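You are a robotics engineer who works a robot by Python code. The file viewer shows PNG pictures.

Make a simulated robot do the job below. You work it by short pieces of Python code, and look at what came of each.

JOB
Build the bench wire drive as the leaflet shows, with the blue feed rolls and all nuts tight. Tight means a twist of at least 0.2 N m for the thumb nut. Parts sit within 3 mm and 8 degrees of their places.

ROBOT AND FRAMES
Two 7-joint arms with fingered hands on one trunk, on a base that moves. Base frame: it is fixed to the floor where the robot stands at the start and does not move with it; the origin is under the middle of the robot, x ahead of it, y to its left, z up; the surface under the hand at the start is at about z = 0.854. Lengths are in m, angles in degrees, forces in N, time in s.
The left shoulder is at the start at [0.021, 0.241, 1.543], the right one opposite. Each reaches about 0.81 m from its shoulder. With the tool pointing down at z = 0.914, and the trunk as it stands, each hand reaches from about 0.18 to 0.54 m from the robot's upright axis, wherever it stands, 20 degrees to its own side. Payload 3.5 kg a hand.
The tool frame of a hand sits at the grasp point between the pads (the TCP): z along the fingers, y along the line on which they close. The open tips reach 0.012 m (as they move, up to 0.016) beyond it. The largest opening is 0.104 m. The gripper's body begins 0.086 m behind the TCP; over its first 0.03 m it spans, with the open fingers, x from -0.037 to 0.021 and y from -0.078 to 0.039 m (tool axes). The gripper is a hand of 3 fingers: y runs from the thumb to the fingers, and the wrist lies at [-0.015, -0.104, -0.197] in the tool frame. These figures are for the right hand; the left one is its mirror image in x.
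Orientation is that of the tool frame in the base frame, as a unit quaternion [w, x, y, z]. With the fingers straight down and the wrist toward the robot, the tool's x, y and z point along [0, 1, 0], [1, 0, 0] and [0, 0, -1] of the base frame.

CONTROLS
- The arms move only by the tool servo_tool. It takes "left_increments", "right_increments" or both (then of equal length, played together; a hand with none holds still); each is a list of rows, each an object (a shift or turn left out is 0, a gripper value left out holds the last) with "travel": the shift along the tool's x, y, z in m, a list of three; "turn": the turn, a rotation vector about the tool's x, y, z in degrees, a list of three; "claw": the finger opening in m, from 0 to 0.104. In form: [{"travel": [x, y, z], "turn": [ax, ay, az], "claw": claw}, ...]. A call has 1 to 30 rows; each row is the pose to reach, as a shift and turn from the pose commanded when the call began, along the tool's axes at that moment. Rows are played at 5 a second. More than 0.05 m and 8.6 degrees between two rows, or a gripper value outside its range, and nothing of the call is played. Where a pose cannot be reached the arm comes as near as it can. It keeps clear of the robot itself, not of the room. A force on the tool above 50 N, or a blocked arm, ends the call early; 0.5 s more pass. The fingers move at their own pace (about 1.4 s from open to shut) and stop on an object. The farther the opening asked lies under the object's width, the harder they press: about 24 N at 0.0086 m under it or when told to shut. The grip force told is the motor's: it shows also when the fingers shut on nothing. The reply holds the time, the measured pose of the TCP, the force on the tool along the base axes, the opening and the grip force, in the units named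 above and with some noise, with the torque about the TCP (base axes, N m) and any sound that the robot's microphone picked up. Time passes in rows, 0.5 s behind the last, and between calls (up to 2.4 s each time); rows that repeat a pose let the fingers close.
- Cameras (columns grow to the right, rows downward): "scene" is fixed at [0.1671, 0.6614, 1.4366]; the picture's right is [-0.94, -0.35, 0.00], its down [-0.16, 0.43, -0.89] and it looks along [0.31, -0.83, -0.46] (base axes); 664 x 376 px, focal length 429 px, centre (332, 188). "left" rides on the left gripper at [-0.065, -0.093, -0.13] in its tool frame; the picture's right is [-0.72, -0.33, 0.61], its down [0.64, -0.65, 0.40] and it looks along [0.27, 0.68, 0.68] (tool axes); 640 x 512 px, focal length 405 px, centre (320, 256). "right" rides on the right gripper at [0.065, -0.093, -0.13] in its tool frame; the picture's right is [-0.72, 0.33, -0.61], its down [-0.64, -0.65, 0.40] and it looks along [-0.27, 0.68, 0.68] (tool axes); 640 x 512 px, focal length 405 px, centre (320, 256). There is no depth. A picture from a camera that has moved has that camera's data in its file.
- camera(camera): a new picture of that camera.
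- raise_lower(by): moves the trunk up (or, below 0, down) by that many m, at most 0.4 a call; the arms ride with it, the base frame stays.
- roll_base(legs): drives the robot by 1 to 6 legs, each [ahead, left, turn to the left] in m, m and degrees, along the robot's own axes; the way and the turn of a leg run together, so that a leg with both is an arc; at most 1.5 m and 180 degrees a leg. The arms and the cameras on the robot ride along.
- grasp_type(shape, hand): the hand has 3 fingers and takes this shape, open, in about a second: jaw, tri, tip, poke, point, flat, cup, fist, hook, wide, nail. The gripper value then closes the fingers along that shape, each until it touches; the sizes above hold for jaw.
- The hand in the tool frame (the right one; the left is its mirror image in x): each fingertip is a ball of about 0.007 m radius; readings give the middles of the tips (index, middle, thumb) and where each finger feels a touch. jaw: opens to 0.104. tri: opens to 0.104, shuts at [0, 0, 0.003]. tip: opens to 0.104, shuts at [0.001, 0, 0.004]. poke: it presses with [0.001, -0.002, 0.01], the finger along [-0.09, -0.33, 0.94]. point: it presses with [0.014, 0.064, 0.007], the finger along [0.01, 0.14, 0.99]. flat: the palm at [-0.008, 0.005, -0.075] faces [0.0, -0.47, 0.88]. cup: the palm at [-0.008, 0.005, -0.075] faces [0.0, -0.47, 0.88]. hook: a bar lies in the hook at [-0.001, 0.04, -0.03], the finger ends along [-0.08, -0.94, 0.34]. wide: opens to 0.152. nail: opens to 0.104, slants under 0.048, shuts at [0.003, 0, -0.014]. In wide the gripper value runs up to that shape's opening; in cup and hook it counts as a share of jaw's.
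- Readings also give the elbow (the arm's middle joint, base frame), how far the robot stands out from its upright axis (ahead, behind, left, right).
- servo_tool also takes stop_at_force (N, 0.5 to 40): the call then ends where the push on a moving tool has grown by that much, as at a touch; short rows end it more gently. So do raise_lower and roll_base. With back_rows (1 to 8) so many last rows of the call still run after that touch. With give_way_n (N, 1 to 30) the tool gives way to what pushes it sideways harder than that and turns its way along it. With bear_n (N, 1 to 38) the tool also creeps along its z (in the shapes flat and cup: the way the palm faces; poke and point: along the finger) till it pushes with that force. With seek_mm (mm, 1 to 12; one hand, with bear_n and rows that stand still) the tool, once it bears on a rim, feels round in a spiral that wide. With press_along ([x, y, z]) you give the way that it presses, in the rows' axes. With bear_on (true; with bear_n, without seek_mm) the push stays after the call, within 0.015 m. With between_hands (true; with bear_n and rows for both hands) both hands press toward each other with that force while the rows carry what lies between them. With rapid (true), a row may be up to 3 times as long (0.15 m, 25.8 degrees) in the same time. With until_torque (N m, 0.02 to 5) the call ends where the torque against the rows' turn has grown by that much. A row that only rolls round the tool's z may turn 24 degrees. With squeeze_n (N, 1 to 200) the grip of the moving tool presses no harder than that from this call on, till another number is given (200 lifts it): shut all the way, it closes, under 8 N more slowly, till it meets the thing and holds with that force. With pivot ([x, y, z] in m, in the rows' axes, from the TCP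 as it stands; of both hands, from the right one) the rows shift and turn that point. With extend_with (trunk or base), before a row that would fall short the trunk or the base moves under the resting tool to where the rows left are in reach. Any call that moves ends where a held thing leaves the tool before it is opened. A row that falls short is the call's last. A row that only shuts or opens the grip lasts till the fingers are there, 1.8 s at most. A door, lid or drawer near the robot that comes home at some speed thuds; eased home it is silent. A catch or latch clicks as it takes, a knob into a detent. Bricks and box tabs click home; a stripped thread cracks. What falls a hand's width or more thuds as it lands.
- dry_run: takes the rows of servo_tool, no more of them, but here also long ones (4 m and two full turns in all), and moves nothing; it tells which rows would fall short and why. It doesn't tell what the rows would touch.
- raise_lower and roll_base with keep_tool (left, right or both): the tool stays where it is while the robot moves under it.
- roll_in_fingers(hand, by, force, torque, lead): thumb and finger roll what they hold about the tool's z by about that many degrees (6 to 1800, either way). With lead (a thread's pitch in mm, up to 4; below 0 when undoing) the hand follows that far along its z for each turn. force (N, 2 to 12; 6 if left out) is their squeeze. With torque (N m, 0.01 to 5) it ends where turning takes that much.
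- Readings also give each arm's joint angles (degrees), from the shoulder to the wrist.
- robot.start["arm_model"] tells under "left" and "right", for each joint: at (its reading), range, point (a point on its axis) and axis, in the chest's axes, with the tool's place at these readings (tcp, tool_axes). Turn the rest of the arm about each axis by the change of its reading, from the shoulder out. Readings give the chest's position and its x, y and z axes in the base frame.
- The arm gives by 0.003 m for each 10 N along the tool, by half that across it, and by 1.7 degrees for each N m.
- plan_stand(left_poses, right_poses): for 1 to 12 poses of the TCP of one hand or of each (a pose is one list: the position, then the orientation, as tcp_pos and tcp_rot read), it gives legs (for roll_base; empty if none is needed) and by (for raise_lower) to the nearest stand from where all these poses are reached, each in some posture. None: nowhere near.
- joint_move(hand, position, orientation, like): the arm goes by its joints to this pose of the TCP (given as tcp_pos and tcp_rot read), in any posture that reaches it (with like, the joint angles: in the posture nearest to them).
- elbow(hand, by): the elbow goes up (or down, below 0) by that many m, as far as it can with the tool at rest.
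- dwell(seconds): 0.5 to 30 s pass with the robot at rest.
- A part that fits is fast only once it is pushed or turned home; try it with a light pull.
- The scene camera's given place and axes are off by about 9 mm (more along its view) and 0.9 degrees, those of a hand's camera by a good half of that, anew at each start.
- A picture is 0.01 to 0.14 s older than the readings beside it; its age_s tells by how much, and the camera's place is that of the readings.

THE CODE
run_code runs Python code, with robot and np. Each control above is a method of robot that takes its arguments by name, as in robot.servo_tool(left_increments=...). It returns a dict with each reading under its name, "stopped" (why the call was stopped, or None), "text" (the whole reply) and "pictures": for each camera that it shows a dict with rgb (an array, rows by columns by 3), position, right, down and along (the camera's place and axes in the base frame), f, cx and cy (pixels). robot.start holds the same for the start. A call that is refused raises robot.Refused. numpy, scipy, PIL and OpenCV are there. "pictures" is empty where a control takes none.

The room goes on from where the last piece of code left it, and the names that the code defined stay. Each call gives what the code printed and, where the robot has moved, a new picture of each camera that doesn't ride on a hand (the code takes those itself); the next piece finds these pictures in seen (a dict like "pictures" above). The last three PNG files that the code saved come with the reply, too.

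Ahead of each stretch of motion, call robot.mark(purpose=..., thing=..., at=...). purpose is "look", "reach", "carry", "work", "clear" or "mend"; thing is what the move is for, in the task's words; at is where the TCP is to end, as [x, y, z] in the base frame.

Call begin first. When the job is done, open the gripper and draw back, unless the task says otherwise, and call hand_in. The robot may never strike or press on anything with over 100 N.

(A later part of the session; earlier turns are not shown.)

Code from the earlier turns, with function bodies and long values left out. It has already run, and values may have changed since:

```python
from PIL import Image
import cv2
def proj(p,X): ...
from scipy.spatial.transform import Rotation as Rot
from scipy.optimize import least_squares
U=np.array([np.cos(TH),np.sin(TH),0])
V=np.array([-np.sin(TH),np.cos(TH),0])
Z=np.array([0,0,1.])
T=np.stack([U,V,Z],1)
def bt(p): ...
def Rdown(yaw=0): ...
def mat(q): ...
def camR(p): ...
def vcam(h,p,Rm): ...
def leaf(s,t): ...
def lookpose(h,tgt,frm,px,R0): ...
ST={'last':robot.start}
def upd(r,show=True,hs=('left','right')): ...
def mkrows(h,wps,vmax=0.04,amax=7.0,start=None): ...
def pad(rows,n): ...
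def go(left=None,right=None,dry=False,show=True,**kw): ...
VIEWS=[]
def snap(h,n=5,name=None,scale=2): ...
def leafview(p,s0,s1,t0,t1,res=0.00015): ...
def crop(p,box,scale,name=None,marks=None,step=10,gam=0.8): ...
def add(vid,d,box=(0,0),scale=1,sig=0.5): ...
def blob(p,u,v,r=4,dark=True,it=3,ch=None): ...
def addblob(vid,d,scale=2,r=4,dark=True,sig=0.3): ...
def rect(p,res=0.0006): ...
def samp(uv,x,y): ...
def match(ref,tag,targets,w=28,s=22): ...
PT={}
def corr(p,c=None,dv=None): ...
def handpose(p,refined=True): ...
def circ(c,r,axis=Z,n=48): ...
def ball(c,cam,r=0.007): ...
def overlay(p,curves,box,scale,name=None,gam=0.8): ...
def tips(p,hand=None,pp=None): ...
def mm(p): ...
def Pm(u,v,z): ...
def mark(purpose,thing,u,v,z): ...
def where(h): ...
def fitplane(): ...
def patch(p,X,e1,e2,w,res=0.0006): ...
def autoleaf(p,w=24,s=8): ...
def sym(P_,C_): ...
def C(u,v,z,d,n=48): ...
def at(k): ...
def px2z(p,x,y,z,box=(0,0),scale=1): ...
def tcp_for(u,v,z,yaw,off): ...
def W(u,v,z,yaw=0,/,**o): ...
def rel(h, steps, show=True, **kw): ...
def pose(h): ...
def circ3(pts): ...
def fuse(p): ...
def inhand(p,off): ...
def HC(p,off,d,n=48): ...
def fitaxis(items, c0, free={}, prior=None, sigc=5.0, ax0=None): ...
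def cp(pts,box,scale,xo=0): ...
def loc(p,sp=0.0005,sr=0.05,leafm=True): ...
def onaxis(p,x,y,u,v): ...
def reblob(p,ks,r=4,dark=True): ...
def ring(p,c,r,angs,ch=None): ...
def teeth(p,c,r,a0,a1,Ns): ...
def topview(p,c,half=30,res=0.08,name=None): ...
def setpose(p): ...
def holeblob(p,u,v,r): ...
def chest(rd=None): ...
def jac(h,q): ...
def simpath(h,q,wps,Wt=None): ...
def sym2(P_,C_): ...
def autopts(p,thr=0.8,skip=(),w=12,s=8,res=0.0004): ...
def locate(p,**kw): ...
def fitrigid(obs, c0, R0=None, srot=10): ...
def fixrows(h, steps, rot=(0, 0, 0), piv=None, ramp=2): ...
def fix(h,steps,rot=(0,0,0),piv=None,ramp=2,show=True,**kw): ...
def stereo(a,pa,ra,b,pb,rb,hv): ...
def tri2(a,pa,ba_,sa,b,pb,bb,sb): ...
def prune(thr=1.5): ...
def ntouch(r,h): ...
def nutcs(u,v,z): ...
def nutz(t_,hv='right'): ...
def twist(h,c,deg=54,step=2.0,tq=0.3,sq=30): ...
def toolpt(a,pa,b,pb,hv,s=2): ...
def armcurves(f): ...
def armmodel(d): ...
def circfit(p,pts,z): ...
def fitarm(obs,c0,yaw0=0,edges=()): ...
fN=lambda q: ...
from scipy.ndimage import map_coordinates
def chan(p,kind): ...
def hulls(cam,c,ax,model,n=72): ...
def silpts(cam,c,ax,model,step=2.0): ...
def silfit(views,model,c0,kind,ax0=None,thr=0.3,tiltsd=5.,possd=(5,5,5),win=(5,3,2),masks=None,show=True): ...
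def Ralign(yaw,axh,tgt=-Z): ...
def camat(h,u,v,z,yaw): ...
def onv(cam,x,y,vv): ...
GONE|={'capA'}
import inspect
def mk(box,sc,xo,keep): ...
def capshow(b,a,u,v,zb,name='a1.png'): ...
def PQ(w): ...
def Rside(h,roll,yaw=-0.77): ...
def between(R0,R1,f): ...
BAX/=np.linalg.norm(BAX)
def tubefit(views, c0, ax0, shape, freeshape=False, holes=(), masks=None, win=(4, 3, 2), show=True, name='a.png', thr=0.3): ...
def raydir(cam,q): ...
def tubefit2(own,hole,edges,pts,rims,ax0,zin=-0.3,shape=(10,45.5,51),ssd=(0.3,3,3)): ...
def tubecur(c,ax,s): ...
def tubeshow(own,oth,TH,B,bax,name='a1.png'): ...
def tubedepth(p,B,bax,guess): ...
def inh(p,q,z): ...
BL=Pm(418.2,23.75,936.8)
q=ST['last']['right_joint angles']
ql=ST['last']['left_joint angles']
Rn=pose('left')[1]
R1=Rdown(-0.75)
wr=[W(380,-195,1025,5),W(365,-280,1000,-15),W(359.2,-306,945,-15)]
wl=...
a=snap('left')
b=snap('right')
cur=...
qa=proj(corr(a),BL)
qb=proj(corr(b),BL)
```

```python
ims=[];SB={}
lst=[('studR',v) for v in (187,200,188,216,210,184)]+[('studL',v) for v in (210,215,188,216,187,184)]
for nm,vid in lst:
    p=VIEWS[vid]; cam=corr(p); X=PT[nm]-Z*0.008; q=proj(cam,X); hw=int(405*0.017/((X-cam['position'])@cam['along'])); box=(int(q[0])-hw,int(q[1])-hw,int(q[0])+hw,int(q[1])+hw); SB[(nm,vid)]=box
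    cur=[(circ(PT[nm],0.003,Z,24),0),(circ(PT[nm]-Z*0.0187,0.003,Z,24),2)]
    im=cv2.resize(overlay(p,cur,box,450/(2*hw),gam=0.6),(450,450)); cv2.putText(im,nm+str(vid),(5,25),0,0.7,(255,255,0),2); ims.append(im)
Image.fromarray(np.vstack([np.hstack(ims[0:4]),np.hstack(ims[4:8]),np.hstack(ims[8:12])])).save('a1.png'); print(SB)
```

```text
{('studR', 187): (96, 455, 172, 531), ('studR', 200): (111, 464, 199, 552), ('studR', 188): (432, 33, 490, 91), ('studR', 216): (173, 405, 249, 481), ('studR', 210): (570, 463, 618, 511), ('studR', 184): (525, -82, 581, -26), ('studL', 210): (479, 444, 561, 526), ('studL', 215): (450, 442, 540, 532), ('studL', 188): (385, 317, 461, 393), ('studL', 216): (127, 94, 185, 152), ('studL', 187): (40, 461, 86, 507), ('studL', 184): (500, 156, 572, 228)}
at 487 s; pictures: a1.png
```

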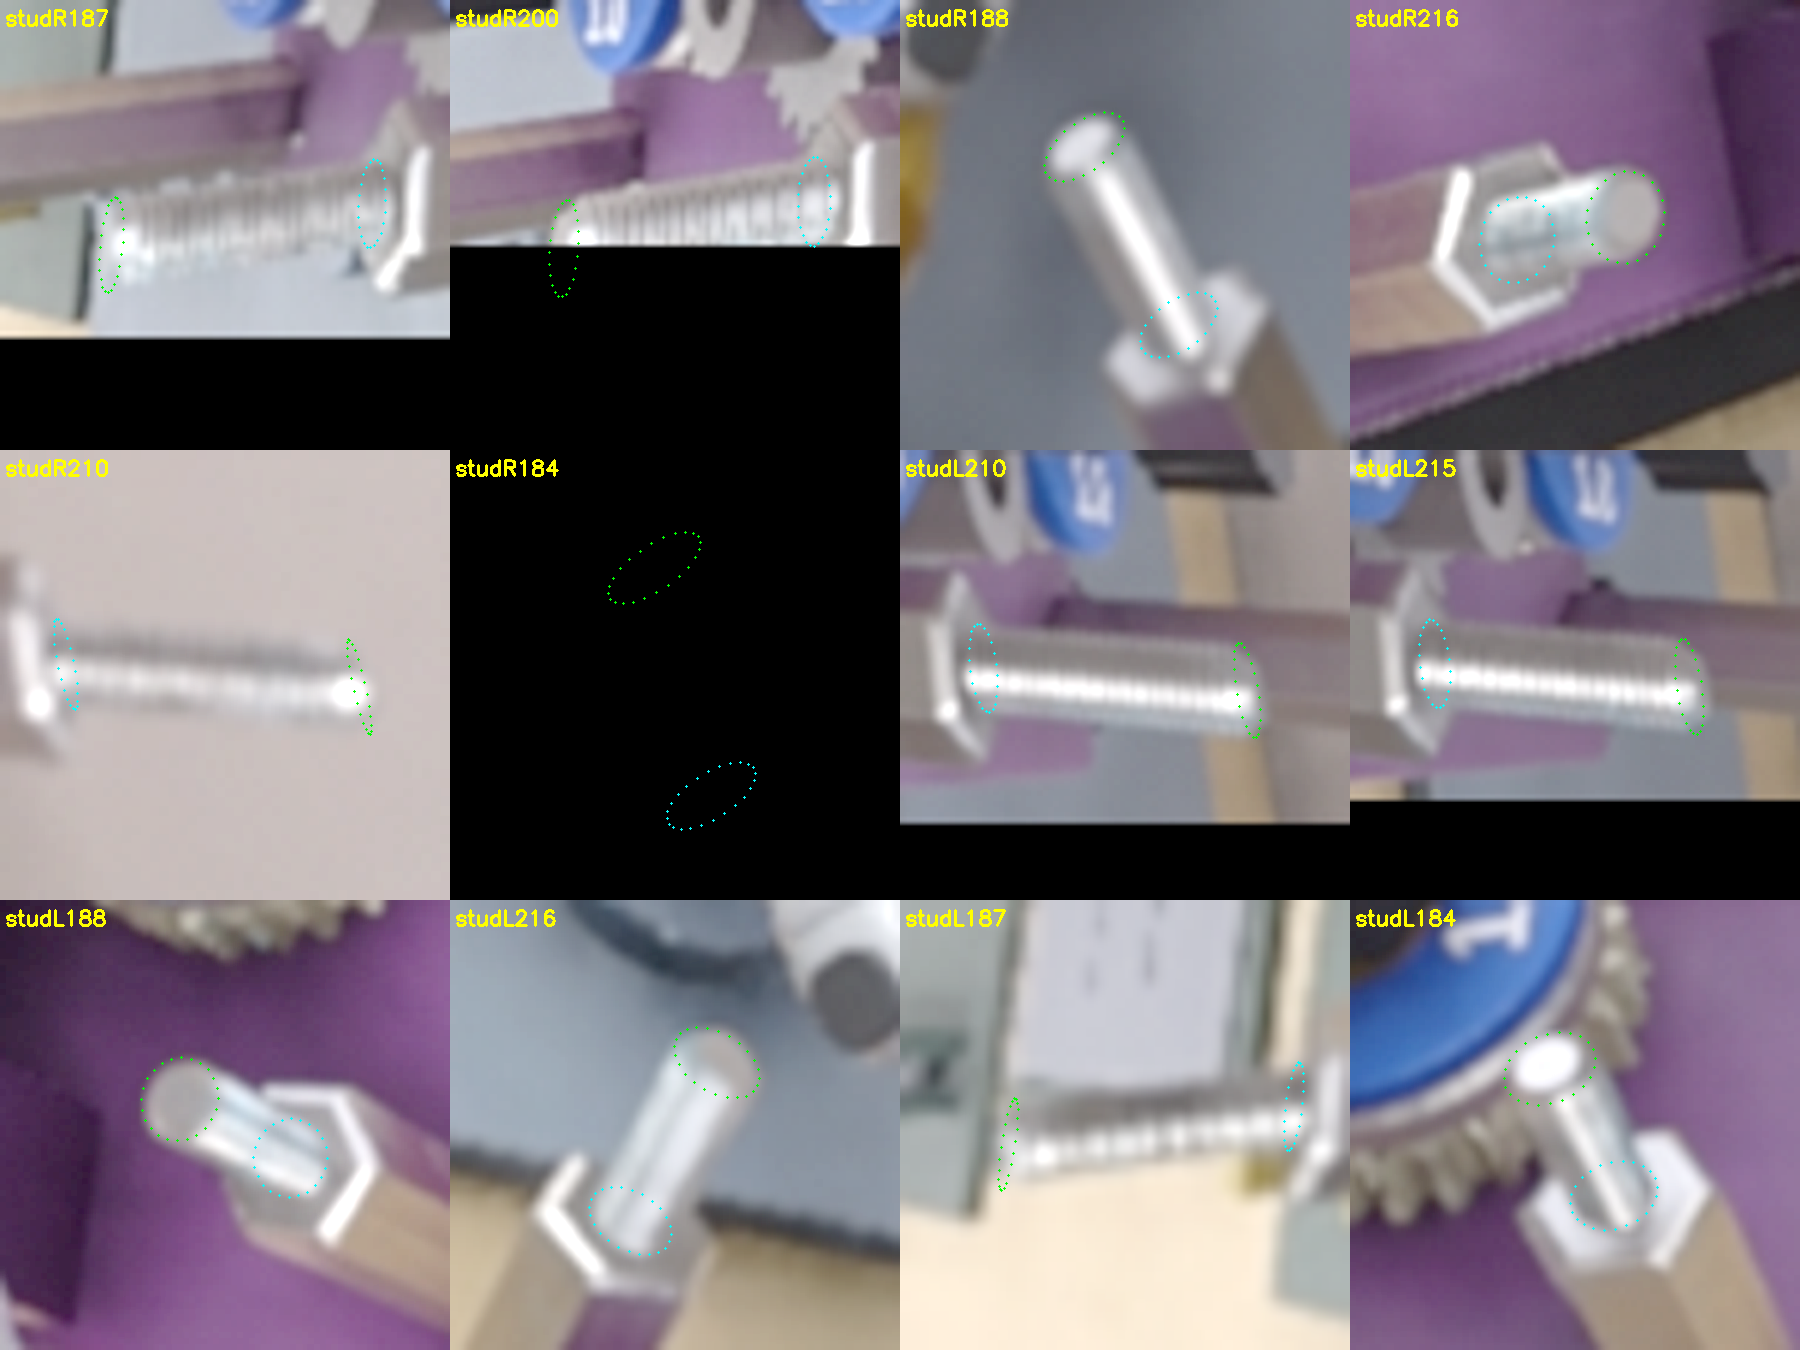

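```python
mark('reach','yellow guard',640.6,229.5,891)
r=go(left=wl,right=wr); print(r['stands out'])
a=snap('left'); locate(a,skip=('bL1','bL2','bL3','bL4','studL','bR2','bR3','bR4','scr3','studR'))
HC=[(634.6,205.1,896),(646.2,205.2,896),(646.6,253.9,896),(635,253.4,896)]
cur=[(np.array([Pm(*x)]),0) for x in HC]+[(circ(PT[k],0.0034,Z,24),2) for k in ('gholeL','gholeR')]
Image.fromarray(overlay(a,cur,(0,0,640,512),2.2,gam=0.7)).save('a1.png')
t,Rm=handpose(a); print('tcp',mm(t),bt(Rm[:,1]))
```

```text
t 491.2 stopped: None
  left [0.6398 0.2294 0.9114] yaw -0.8 z [ 0.001 -0.006 -1.   ] F [ 0.   0.8 -0.2] M [0.01, 0.02, -0.02] open 0.0264 grip 0.1 q [55.5, 20.7, -58.1, 49.0, 36.2, -45.2, 29.6] elb [0.276 0.326 1.178]
  right [ 0.3604 -0.3066  0.9457] yaw -15.0 z [-0.001 -0.001 -1.   ] F [-0.3 -1.   0.5] M [-0.03, 0.0, 0.01] open 0.0168 grip 0.0 q [-11.4, 35.4, -7.9, 129.9, 7.7, -77.9, 42.7] elb [ 0.004 -0.41   1.092]
  extra {"left joints allow a turn about the tool's z of": [20.0, -50.0], "right joints allow a turn about the tool's z of": [80.0, -240.0], 'stops so far': 1}
[0.701, 0.24, 0.399, 0.485]
view 217 left
leaf matches 217 7
loc 217 7 [ 0.79  0.2  -0.41] [-0.003  0.034 -0.043] rms 0.22 []
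tcp [640.3 229.3 911.2] [ 0.9999 -0.015   0.0018]
at 491 s; pictures: scene, a1.png
```

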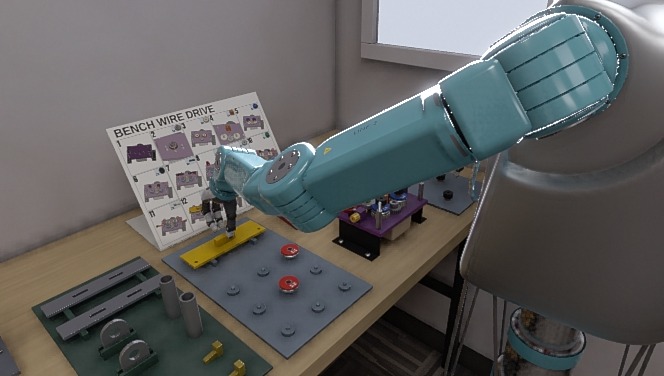

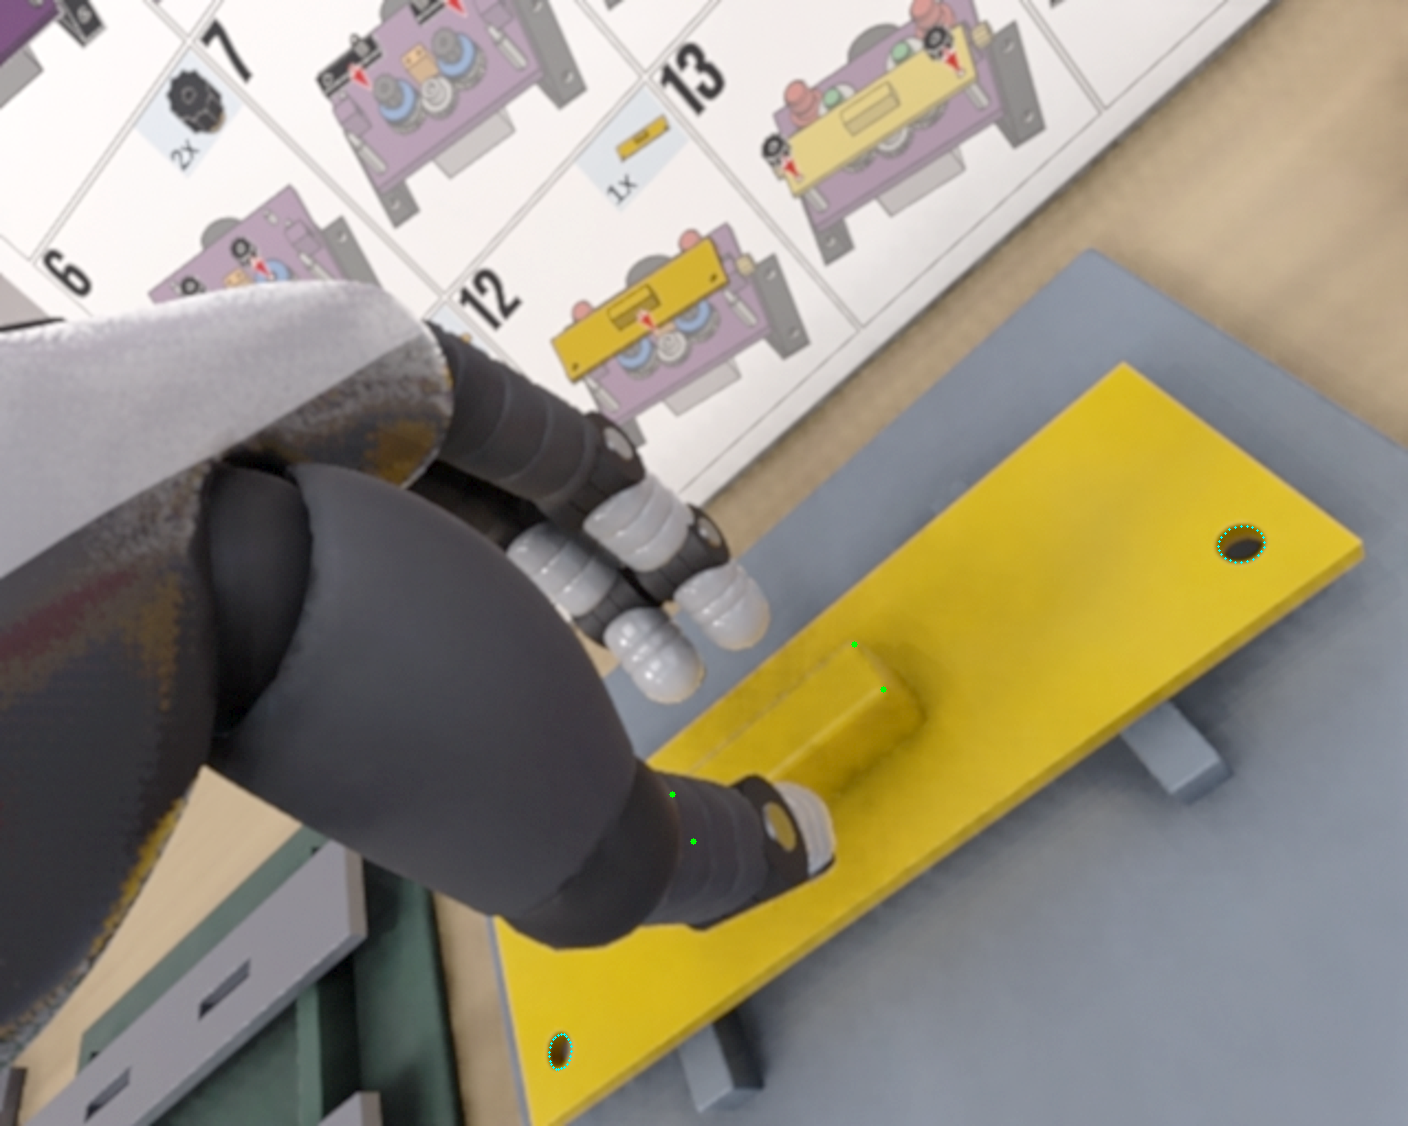

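```python
r=rel('left',[(0.5,0,-8),(0.5,0,-15),(0.5,0,-20.2),(0.5,0,-20.2,0.0),(0.5,0,-20.2,0.0),(0.5,0,-20.2,0.0)],squeeze_n=20)
a0=snap('left'); locate(a0,skip=('bL1','bL2','bL3','bL4','studL','bR2','bR3','bR4','scr3','studR'))
GONE.update({'gholeL','gholeR'}) if isinstance(GONE,set) else GONE.extend(['gholeL','gholeR'])
mark('carry','yellow guard',380,-72.3,985.5)
if ntouch(r,'left')>=3 if 'h' in inspect.signature(ntouch).parameters and len(inspect.signature(ntouch).parameters)==2 and list(inspect.signature(ntouch).parameters)[0]!='h' else len([x for x in r.get('left_touch',[]) if x])>=3:
    r=rel('left',[(0,0,4),(0,0,12),(0,0,26),(-2,-2,45)])
a1=snap('left')
Image.fromarray(np.hstack([crop(p,(140,130,640,512),1.8,gam=0.7) for p in (a0,a1)])).save('a1.png')
```

```text
t 493.8 stopped: None
  left [0.6411 0.2292 0.8911] yaw -0.7 z [ 0.004 -0.008 -1.   ] F [ 0.1 -1.  -0.2] M [-0.05, -0.03, 0.01] open 0.0043 grip 20.0 q [55.1, 18.2, -58.1, 43.0, 36.6, -41.1, 27.5] elb [0.274 0.314 1.174]
  extra {'left_mean force': [0.14, 0.2, 0.04], 'left_touch': [[-0.0094, 0.0057, 0.0053], [0.0088, 0.0076, 0.004], [0.0002, -0.0084, 0.0042]], 'right_mean force': [0.34, 0.25, -0.04], "left joints allow a turn about the tool's z of": [10.0, -40.0], 'stops so far': 1}
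view 218 left
leaf matches 218 7
loc 218 7 [-0.09 -0.51 -1.08] [ 0.027 -0.001 -0.029] rms 0.22 []
t 495.0 stopped: None
  left [0.6376 0.2278 0.9357] yaw -0.7 z [ 0.004 -0.008 -1.   ] F [ 0.2  0.9 -1.1] M [0.0, 0.03, 0.0] open 0.0044 grip 20.0 q [57.0, 23.6, -59.8, 55.4, 36.9, -49.2, 32.6] elb [0.276 0.341 1.184]
  extra {'left_touch': [[-0.0098, 0.0043, 0.005], [0.0093, 0.0072, 0.0038], [0.0006, -0.008, 0.0024]], "left joints allow a turn about the tool's z of": [30.0, -60.0], 'stops so far': 1}
view 219 left
at 495 s; pictures: scene, a1.png
```

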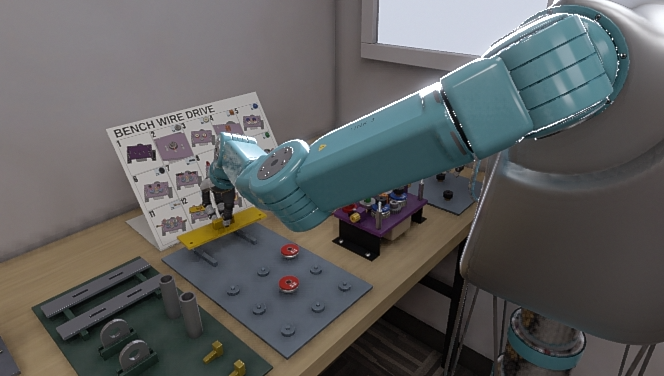

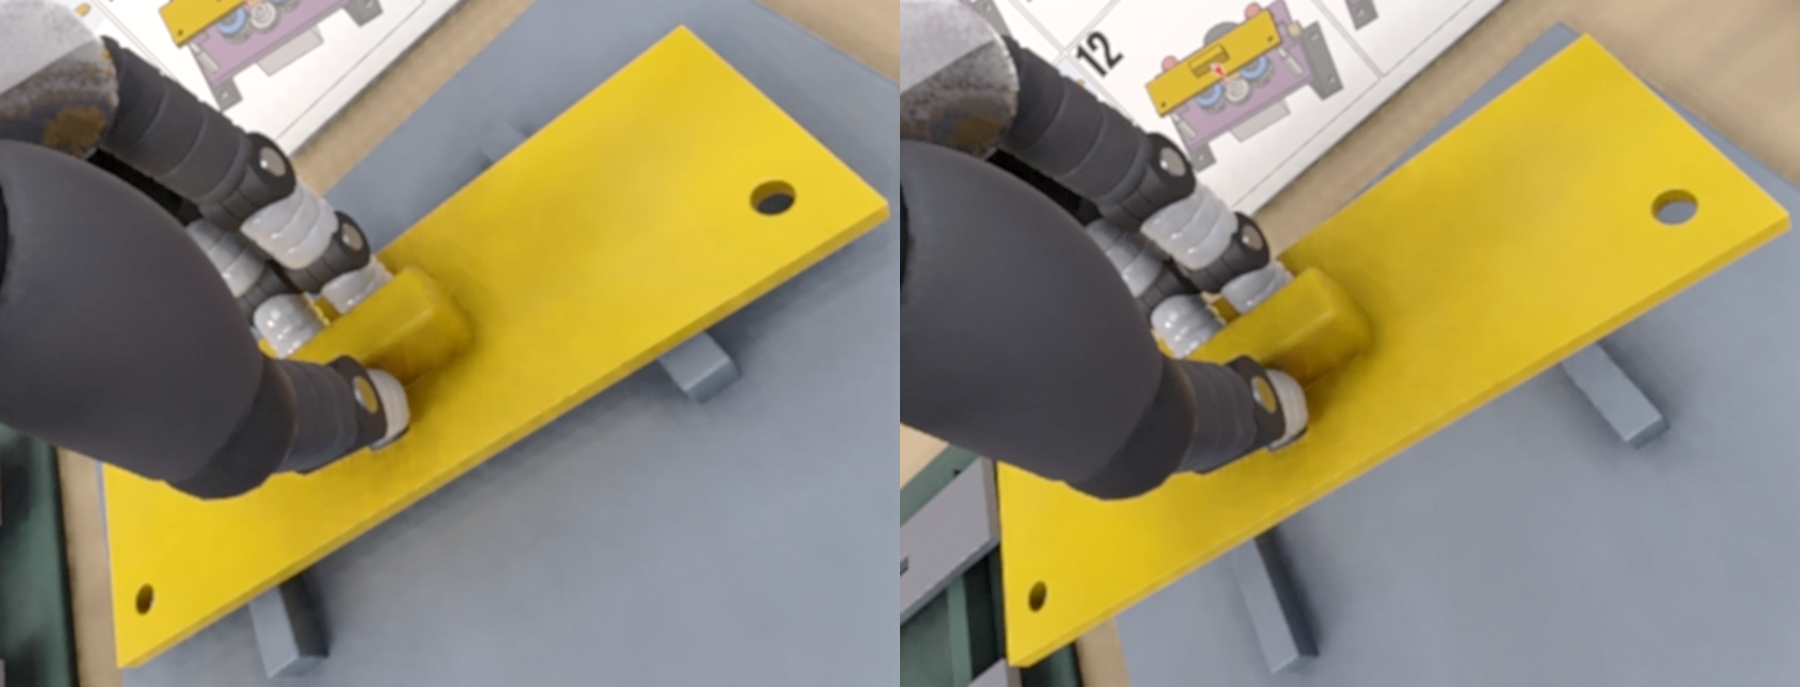

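```python
GM=np.array([-12.0,45.5,98.0,4.0,3.4,85.95])   # near x, far x, half length, thickness, hole radius, half hole spacing
def gsamples(g):
    xn,xf,hl,th,hr,hs=g; S_=[]
    for y in np.linspace(-0.97,0.97,40): S_.append(((xf,y*hl,0),(0,1,0),(1,0,0),'far')); S_.append(((xn,y*hl,-th),(0,1,0),(-1,0,-1),'near'))
    for f in np.linspace(0.06,0.94,14):
        x=xn+(xf-xn)*f; S_.append(((x,-hl,0),(1,0,0),(0,-1,0),'right')); S_.append(((x,hl,0),(1,0,0),(0,1,0),'left'))
    for s in (-1,1):
        for an in np.arange(0,360,18):
            c_,s_=np.cos(np.radians(an)),np.sin(np.radians(an)); S_.append(((hr*c_,s*hs+hr*s_,0),(-s_,c_,0),(-c_,-s_,0),'hole'))
    return np.array([s[0] for s in S_],float),np.array([s[1] for s in S_],float),np.array([s[2] for s in S_],float),[s[3] for s in S_]
def gfit(views,c0,r0=(0,0,-0.75),free=False,flat=False,win=(7,4,2,2),name='a.png',scale=2.2):
    c0=np.array(c0,float); x=np.r_[np.zeros(3),r0,np.zeros(6)].astype(float); cams=[corr(p) for p in views]
    CH=[]
    for p in views:
        g=cv2.GaussianBlur(p['rgb'].astype(np.float32),(0,0),0.5); CH.append(((g[...,0]+g[...,1])/2-g[...,2],((g[...,0]+g[...,1])/2-g[...,2])/((g[...,0]+g[...,1])/2+8)))
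    def WP(x,Q): return ((c0+x[:3]+Q@Rot.from_rotvec(np.radians(x[3:6])).as_matrix().T)/1000)@T.T
    for w in win:
        Q,Tn,N,kd=gsamples(GM+x[6:]); meas=[]
        for vi,cam in enumerate(cams):
            q=proj(cam,WP(x,Q)); tt=proj(cam,WP(x,Q+0.2*Tn))-q; nn=proj(cam,WP(x,Q+0.2*N))-q; g,rt=CH[vi]
            for i in range(len(Q)):
                if not(8<q[i,0]<632 and 4<q[i,1]<508): continue
                nr=np.array([tt[i,1],-tt[i,0]]); nr/=np.linalg.norm(nr); nr=nr if nr@nn[i]>0 else -nr
                s_=np.arange(-w-2,w+2.01,0.25); xy=q[i]+np.outer(s_,nr)-0.5; pr=map_coordinates(g,[xy[:,1],xy[:,0]],order=1,mode='nearest'); rr=map_coordinates(rt,[xy[:,1],xy[:,0]],order=1,mode='nearest')
                d=pr[:-4]-pr[4:]; k=6+np.argmax(d[6:-6])
                if k<=6 or k>=len(d)-7 or d[k]<5 or rr[k+2-8]<0.6: continue
                if kd[i]!='hole' and rr[min(k+2+8,len(rr)-1)]>0.5: continue
                off=0.5*(d[k-1]-d[k+1])/(d[k-1]-2*d[k]+d[k+1]-1e-9); meas.append((vi,i,nr,q[i]+nr*(s_[k+2]+0.25*off)))
        def fun(x):
            Q=gsamples(GM+x[6:])[0]; X=WP(x,Q); PQ_=[proj(cam,X) for cam in cams]
            return np.r_[[(PQ_[vi][i]-m)@nr/0.3 for vi,i,nr,m in meas],x[:2]/20,x[2]/(0.05 if flat else 20),x[3:5]/(0.02 if flat else 10),(x[5]-r0[2])/10,x[6:]/(np.array([2,2,2,1,0.5,0.3]) if free else 0.003)]
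        s=least_squares(fun,x,loss='cauchy'); x=s.x
    sd=np.sqrt(np.diag(np.linalg.inv(s.jac.T@s.jac))); G=lambda Q:WP(x,np.array(Q,float))
    hs=GM[5]+x[11]
    print('c',(c0+x[:3]).round(2),'rot',x[3:6].round(2),'sd',sd[:6].round(2),'n',len(meas),'med %.2f'%(np.median(np.abs(s.fun[:len(meas)]))*0.3),'holeL',(bt(G((0,hs,0)))*1000).round(2),'holeR',(bt(G((0,-hs,0)))*1000).round(2),('model',(GM+x[6:]).round(2)) if free else '')
    im=crop(views[0],(140,100,640,512),scale,gam=0.7)
    for m in meas:
        if m[0]==0: cv2.circle(im,tuple(int(round(k)) for k in (m[3]-(140,100))*scale-.5),2,(255,0,0),-1)
    for q in proj(cams[0],WP(x,gsamples(GM+x[6:])[0])): cv2.circle(im,tuple(int(round(k)) for k in (q-(140,100))*scale-.5),1,(0,255,255),-1)
    if name: Image.fromarray(im).save(name)
    return c0+x[:3],x[3:6],GM+x[6:]
gc,gr,gm=gfit([VIEWS[217]],(625.6,229.55,877),free=True,flat=True,win=(4,2,2),name='a1.png')
gfit([VIEWS[202],VIEWS[208]],(625.6,229.55,877),free=True,flat=True,win=(4,2,2),name=None)
GM=gm
locate(a1,skip=('bL1','bL2','bL3','bL4','studL','bR2','bR3','bR4','scr3','studR'))
gfit([a0],(625.6,229.55,877),name=None)
gc,gr,_=gfit([a1],(623,228,921.5),r0=(0,0,-2),name='a2.png')
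```

```text
c [625.76 229.56 877.  ] rot [ 0.    0.   -0.78] sd [0.06 0.05 0.05 0.02 0.02 0.03] n 131 med 0.14 holeL [626.92 315.34 877.  ] holeR [624.6  143.79 877.  ] ('model', array([-12.43,  45.82,  97.81,   4.04,   3.38,  85.78]))
c [626.03 229.4  876.41] rot [ 0.    0.   -0.77] sd [0.17 0.15 0.26 0.02 0.02 0.04] n 191 med 0.11 holeL [627.19 315.22 876.41] holeR [624.87 143.57 876.41] ('model', array([-11.47,  45.9 ,  97.89,   6.12,   3.  ,  85.83]))
leaf matches 219 11
loc 219 11 [-0.22 -1.25  0.22] [ 0.018 -0.013  0.006] rms 0.27 []
c [625.06 230.81 876.91] rot [-0.18  0.2  -5.57] sd [0.05 0.08 0.13 0.1  0.14 0.05] n 127 med 0.16 holeL [633.38 316.19 876.62] holeR [616.73 145.44 877.19] 
c [623.4  228.63 921.88] rot [ 1.43  0.33 -5.91] sd [0.06 0.09 0.14 0.1  0.16 0.05] n 126 med 0.21 holeL [632.24 313.93 923.99] holeR [614.57 143.33 919.77]
at 495 s; pictures: a1.png, a2.png
```

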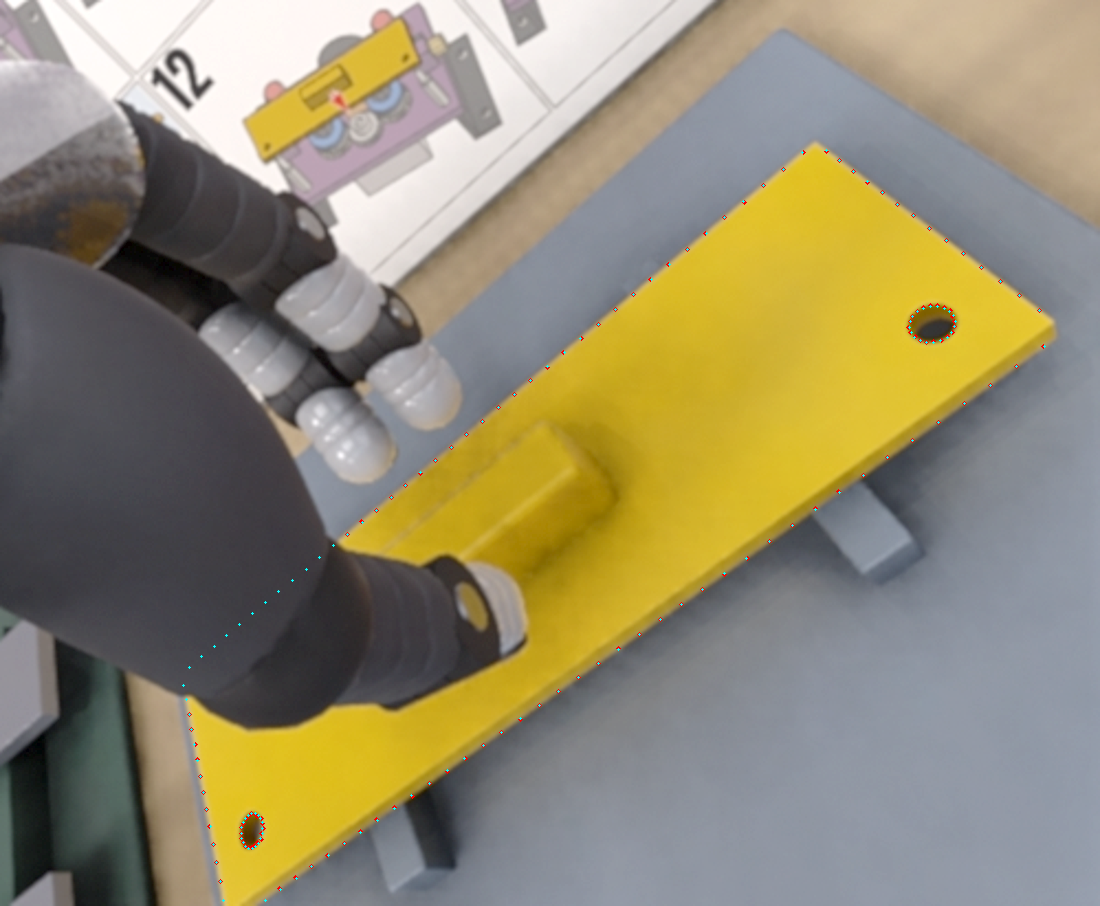

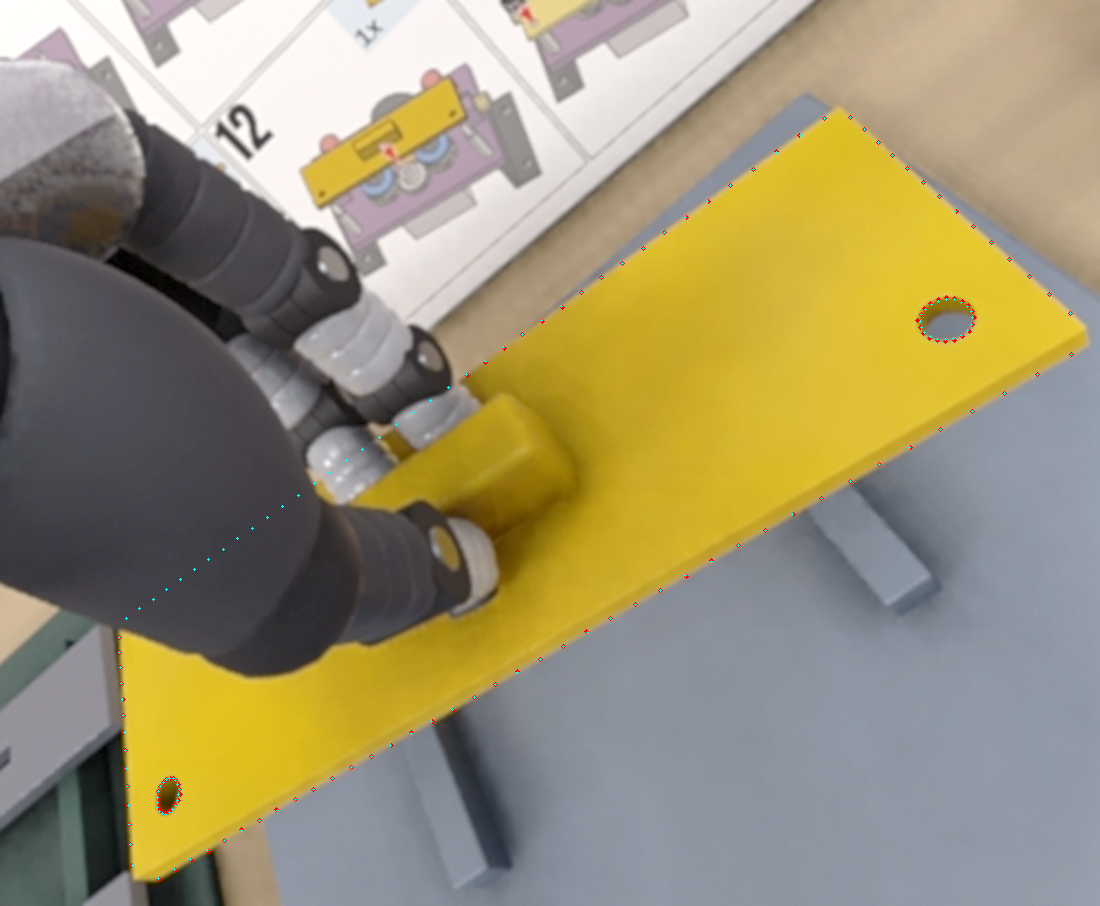

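```python
def ginhand(p,gc,gr):
    t,Rm=handpose(p); return Rm.T@(Pm(*gc)-t), Rm.T@T@Rot.from_rotvec(np.radians(gr)).as_matrix()
GH=ginhand(a1,gc,gr); print(GH[0]*1000)
SC=(at('studL')+at('studR'))/2; SY=-np.degrees(np.arctan2(*(at('studL')-at('studR'))[:2])); print(SC,SY)
def gtarget(u,v,z,yaw=SY):
    Rm=T@Rot.from_rotvec([0,0,np.radians(yaw)]).as_matrix()@GH[1].T; return mm(Pm(u,v,z)-Rm@GH[0]),Rm
p,Rg=gtarget(SC[0],SC[1],1000); print(p,bt(Rg[:,1]),bt(Rg[:,2]))
wl=[W(600,185,1005,Rg),W(500,55,1040,Rg),W(p[0]+12,p[1]+15,1036,Rg),W(*p,Rg,v=0.01)]
for o in simpath('left',ST['last']['left_joint angles'],wl+[W(p[0],p[1],p[2]-29,Rg)]): print(o[0].tolist(),o[1].tolist())
go(left=wl,dry=True)
```

```text
[  1.0323 -15.7995  14.5384]
[364.7838 -72.0371 986.6763] -0.7760710787194991
[ 380.5  -71.4 1014.7] [0.997  0.077  0.0089] [ 0.0113 -0.0311 -0.9995]
[56.4, 28.5, -58.4, 80.5, 30.3, -68.5, 50.1] [266.9, 363.5, 1190.0]
[54.5, 18.7, -63.6, 102.0, 20.7, -92.5, 68.1] [274.4, 313.3, 1170.2]
[50.6, 1.6, -73.8, 106.6, 10.7, -108.7, 81.2] [265.4, 222.1, 1145.0]
[48.5, -0.4, -76.8, 103.9, 8.3, -107.1, 83.3] [256.8, 211.2, 1136.6]
[46.5, 0.5, -78.9, 101.0, 6.3, -102.8, 84.5] [248.9, 215.3, 1127.9]
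15 every row is in reach
left fingertips at the last pose, as now bent (base frame): [[0.338, -0.213, 1.01], [0.345, -0.195, 1.01], [0.32, -0.196, 1.011]]
at 495 s; pictures: scene
```

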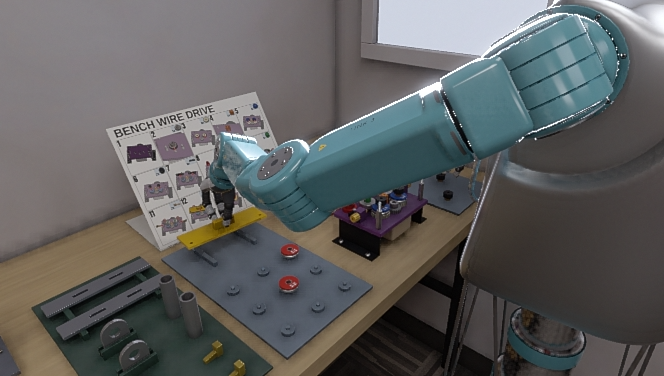

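```python
r=go(left=wl)
a=snap('left'); locate(a,skip=('bL1','bL2','bL3','bL4','studL','bR1','bR2','bR3','bR4','scr3','studR','nL','nR','oh1','oh2','pivL','pivR'))
t,Rm=handpose(a); g0=mm(t+Rm@GH[0]); r0=np.degrees(Rot.from_matrix(T.T@Rm@GH[1]).as_rotvec()); print(g0,r0)
gc,gr,_=gfit([a],g0,r0=r0,name=None)
cur=[(circ(PT[k]-Z*dz,0.003,Z,24),0) for k in ('studL','studR') for dz in (0,0.0194,0.0644)]+[(np.array([PT[k]]),1) for k in PT if not k.startswith('lf')]
Image.fromarray(overlay(a,cur,(0,0,640,512),2.5,gam=0.6)).save('a1.png')
```

```text
t 498.4 stopped: None
  left [ 0.3817 -0.0732  1.0146] yaw 4.2 z [ 0.007 -0.03  -1.   ] F [ 0.  0. -1.] M [-0.02, 0.0, -0.01] open 0.0046 grip 19.9 q [49.1, -0.7, -76.6, 103.4, 9.0, -107.0, 83.2] elb [0.257 0.21  1.136]
  extra {'left_touch': [[-0.0092, 0.0063, 0.0046], [0.0089, 0.0073, 0.0039], [0.0002, -0.0079, 0.0028]], "left joints allow a turn about the tool's z of": [200.0, -10.0], 'stops so far': 1}
view 220 left
leaf matches 220 34
loc 220 34 [-0.5   0.46 -0.06] [-0.028 -0.031 -0.045] rms 0.08 []
[ 365.9  -73.1 1000.5] [ 0.0238  0.2738 -0.8756]
c [ 365.92  -73.51 1000.58] rot [-0.3   0.58  0.01] sd [0.07 0.09 0.14 0.12 0.16 0.06] n 117 med 0.22 holeL [ 365.9    12.27 1000.12] holeR [ 365.94 -159.3  1001.03]
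at 498 s; pictures: scene, a1.png
```

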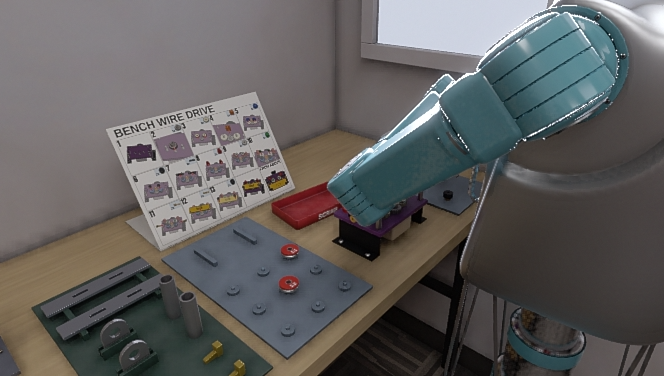

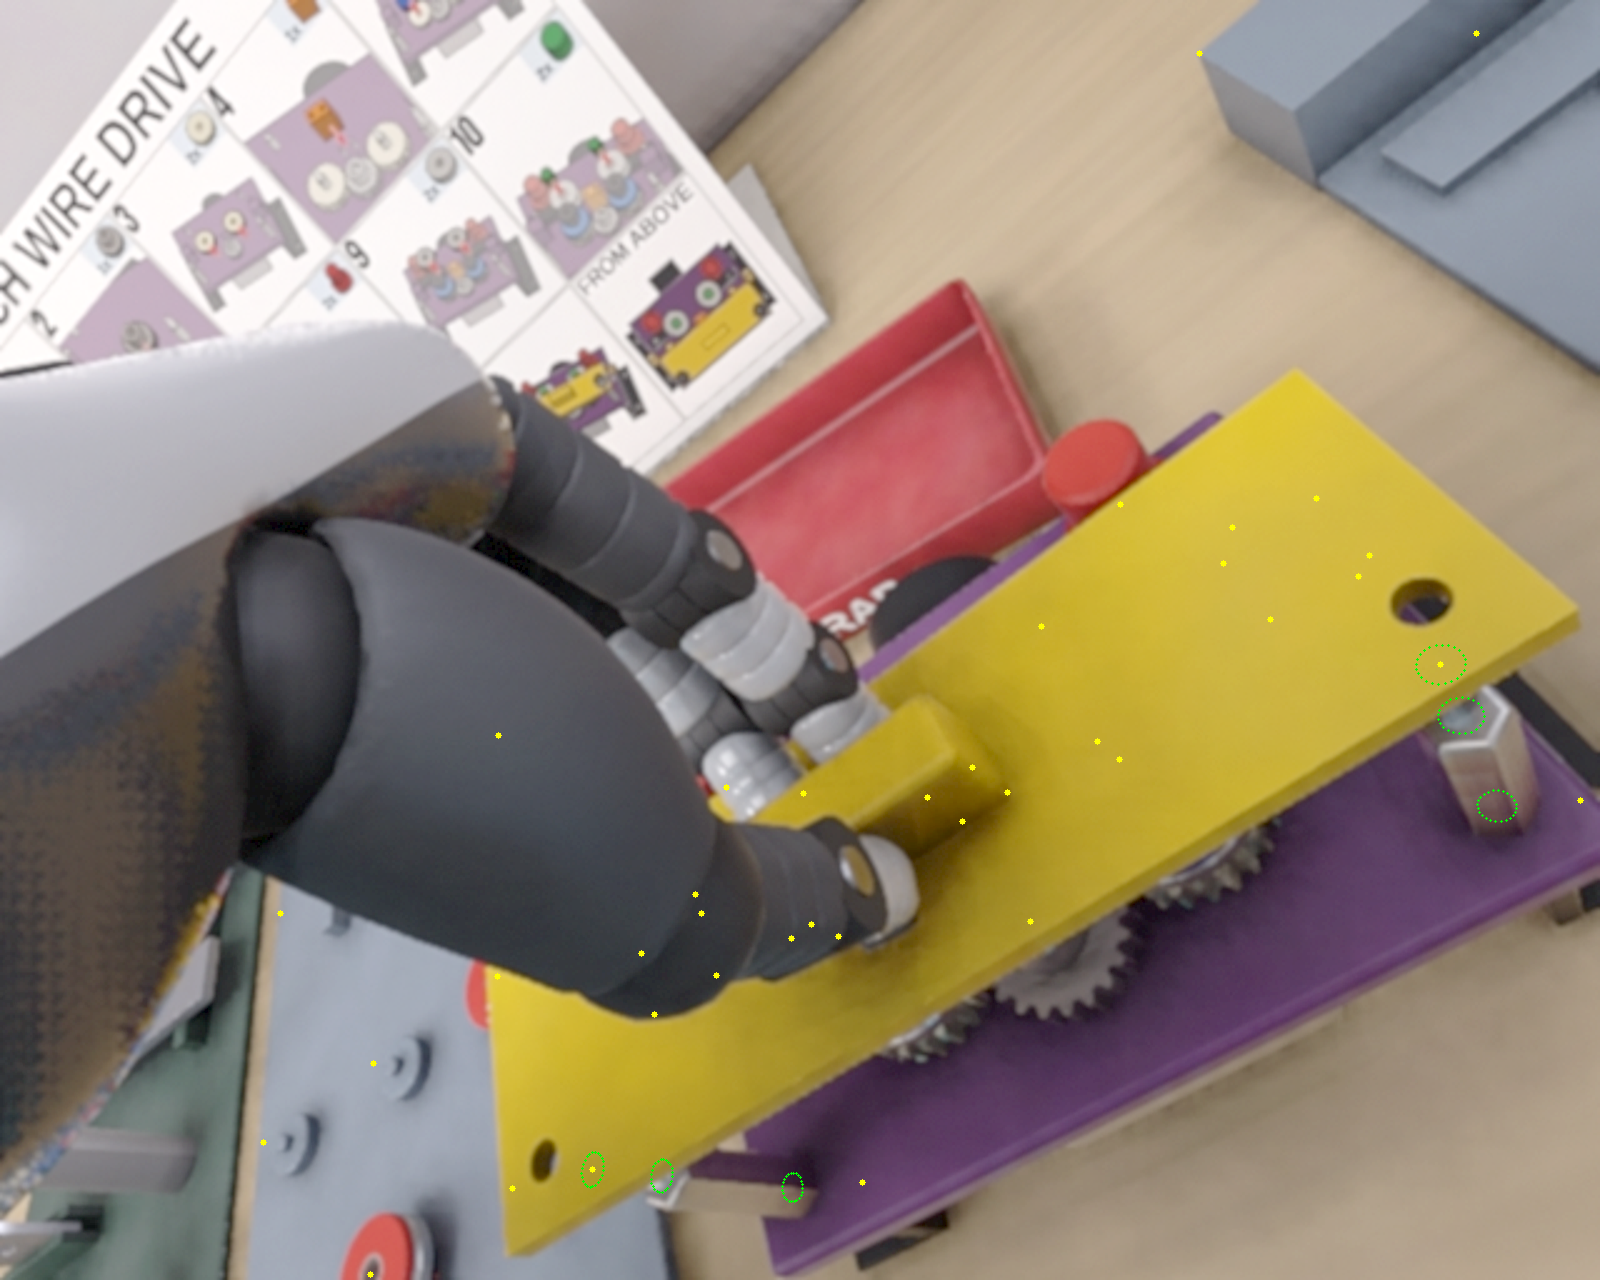

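```python
def hexc(c,af,ph): return np.array([c+af/2/np.cos(np.pi/6)*(U*np.cos(np.radians(ph+60*i))+V*np.sin(np.radians(ph+60*i))) for i in range(6)])
def hexl(c,af,ph):
    H=hexc(c,af,ph); return np.vstack([H[i]*(1-f)+H[(i+1)%6]*f for i in range(6) for f in np.linspace(0,1,8)])
def stshow(lst,af=0.0105,ph=-0.78,name='a1.png',zt=0.9673):
    ims=[]
    for nm,p in lst:
        cam=corr(p); X=PT[nm].copy(); X[2]=zt; q=proj(cam,X); hw=int(405*0.011/((X-cam['position'])@cam['along'])); box=(int(q[0])-hw,int(q[1])-hw,int(q[0])+hw,int(q[1])+hw); print(nm,p['id'],box,600/(2*hw))
        im=cv2.resize(overlay(p,[(circ(X,0.003,Z,24),2),(hexl(X,af,ph),0)],box,600/(2*hw),gam=0.6),(600,600)); cv2.putText(im,nm+str(p['id']),(5,25),0,0.7,(255,255,0),2); ims.append(im)
    while len(ims)%3: ims.append(np.zeros((600,600,3),np.uint8))
    Image.fromarray(np.vstack([np.hstack(ims[i:i+3]) for i in range(0,len(ims),3)])).save(name)
stshow([('studR',a),('studR',VIEWS[216]),('studR',VIEWS[188]),('studL',a),('studL',VIEWS[188]),('studL',VIEWS[184])],ph=29.2)
```

```text
studR 220 (556, 258, 612, 314) 10.714285714285714
studR 216 (176, 421, 224, 469) 12.5
studR 188 (450, 57, 486, 93) 16.666666666666668
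studL 220 (243, 449, 285, 491) 14.285714285714286
studL 188 (411, 337, 457, 383) 13.043478260869565
studL 184 (520, 181, 564, 225) 13.636363636363637
at 498 s; pictures: a1.png
```

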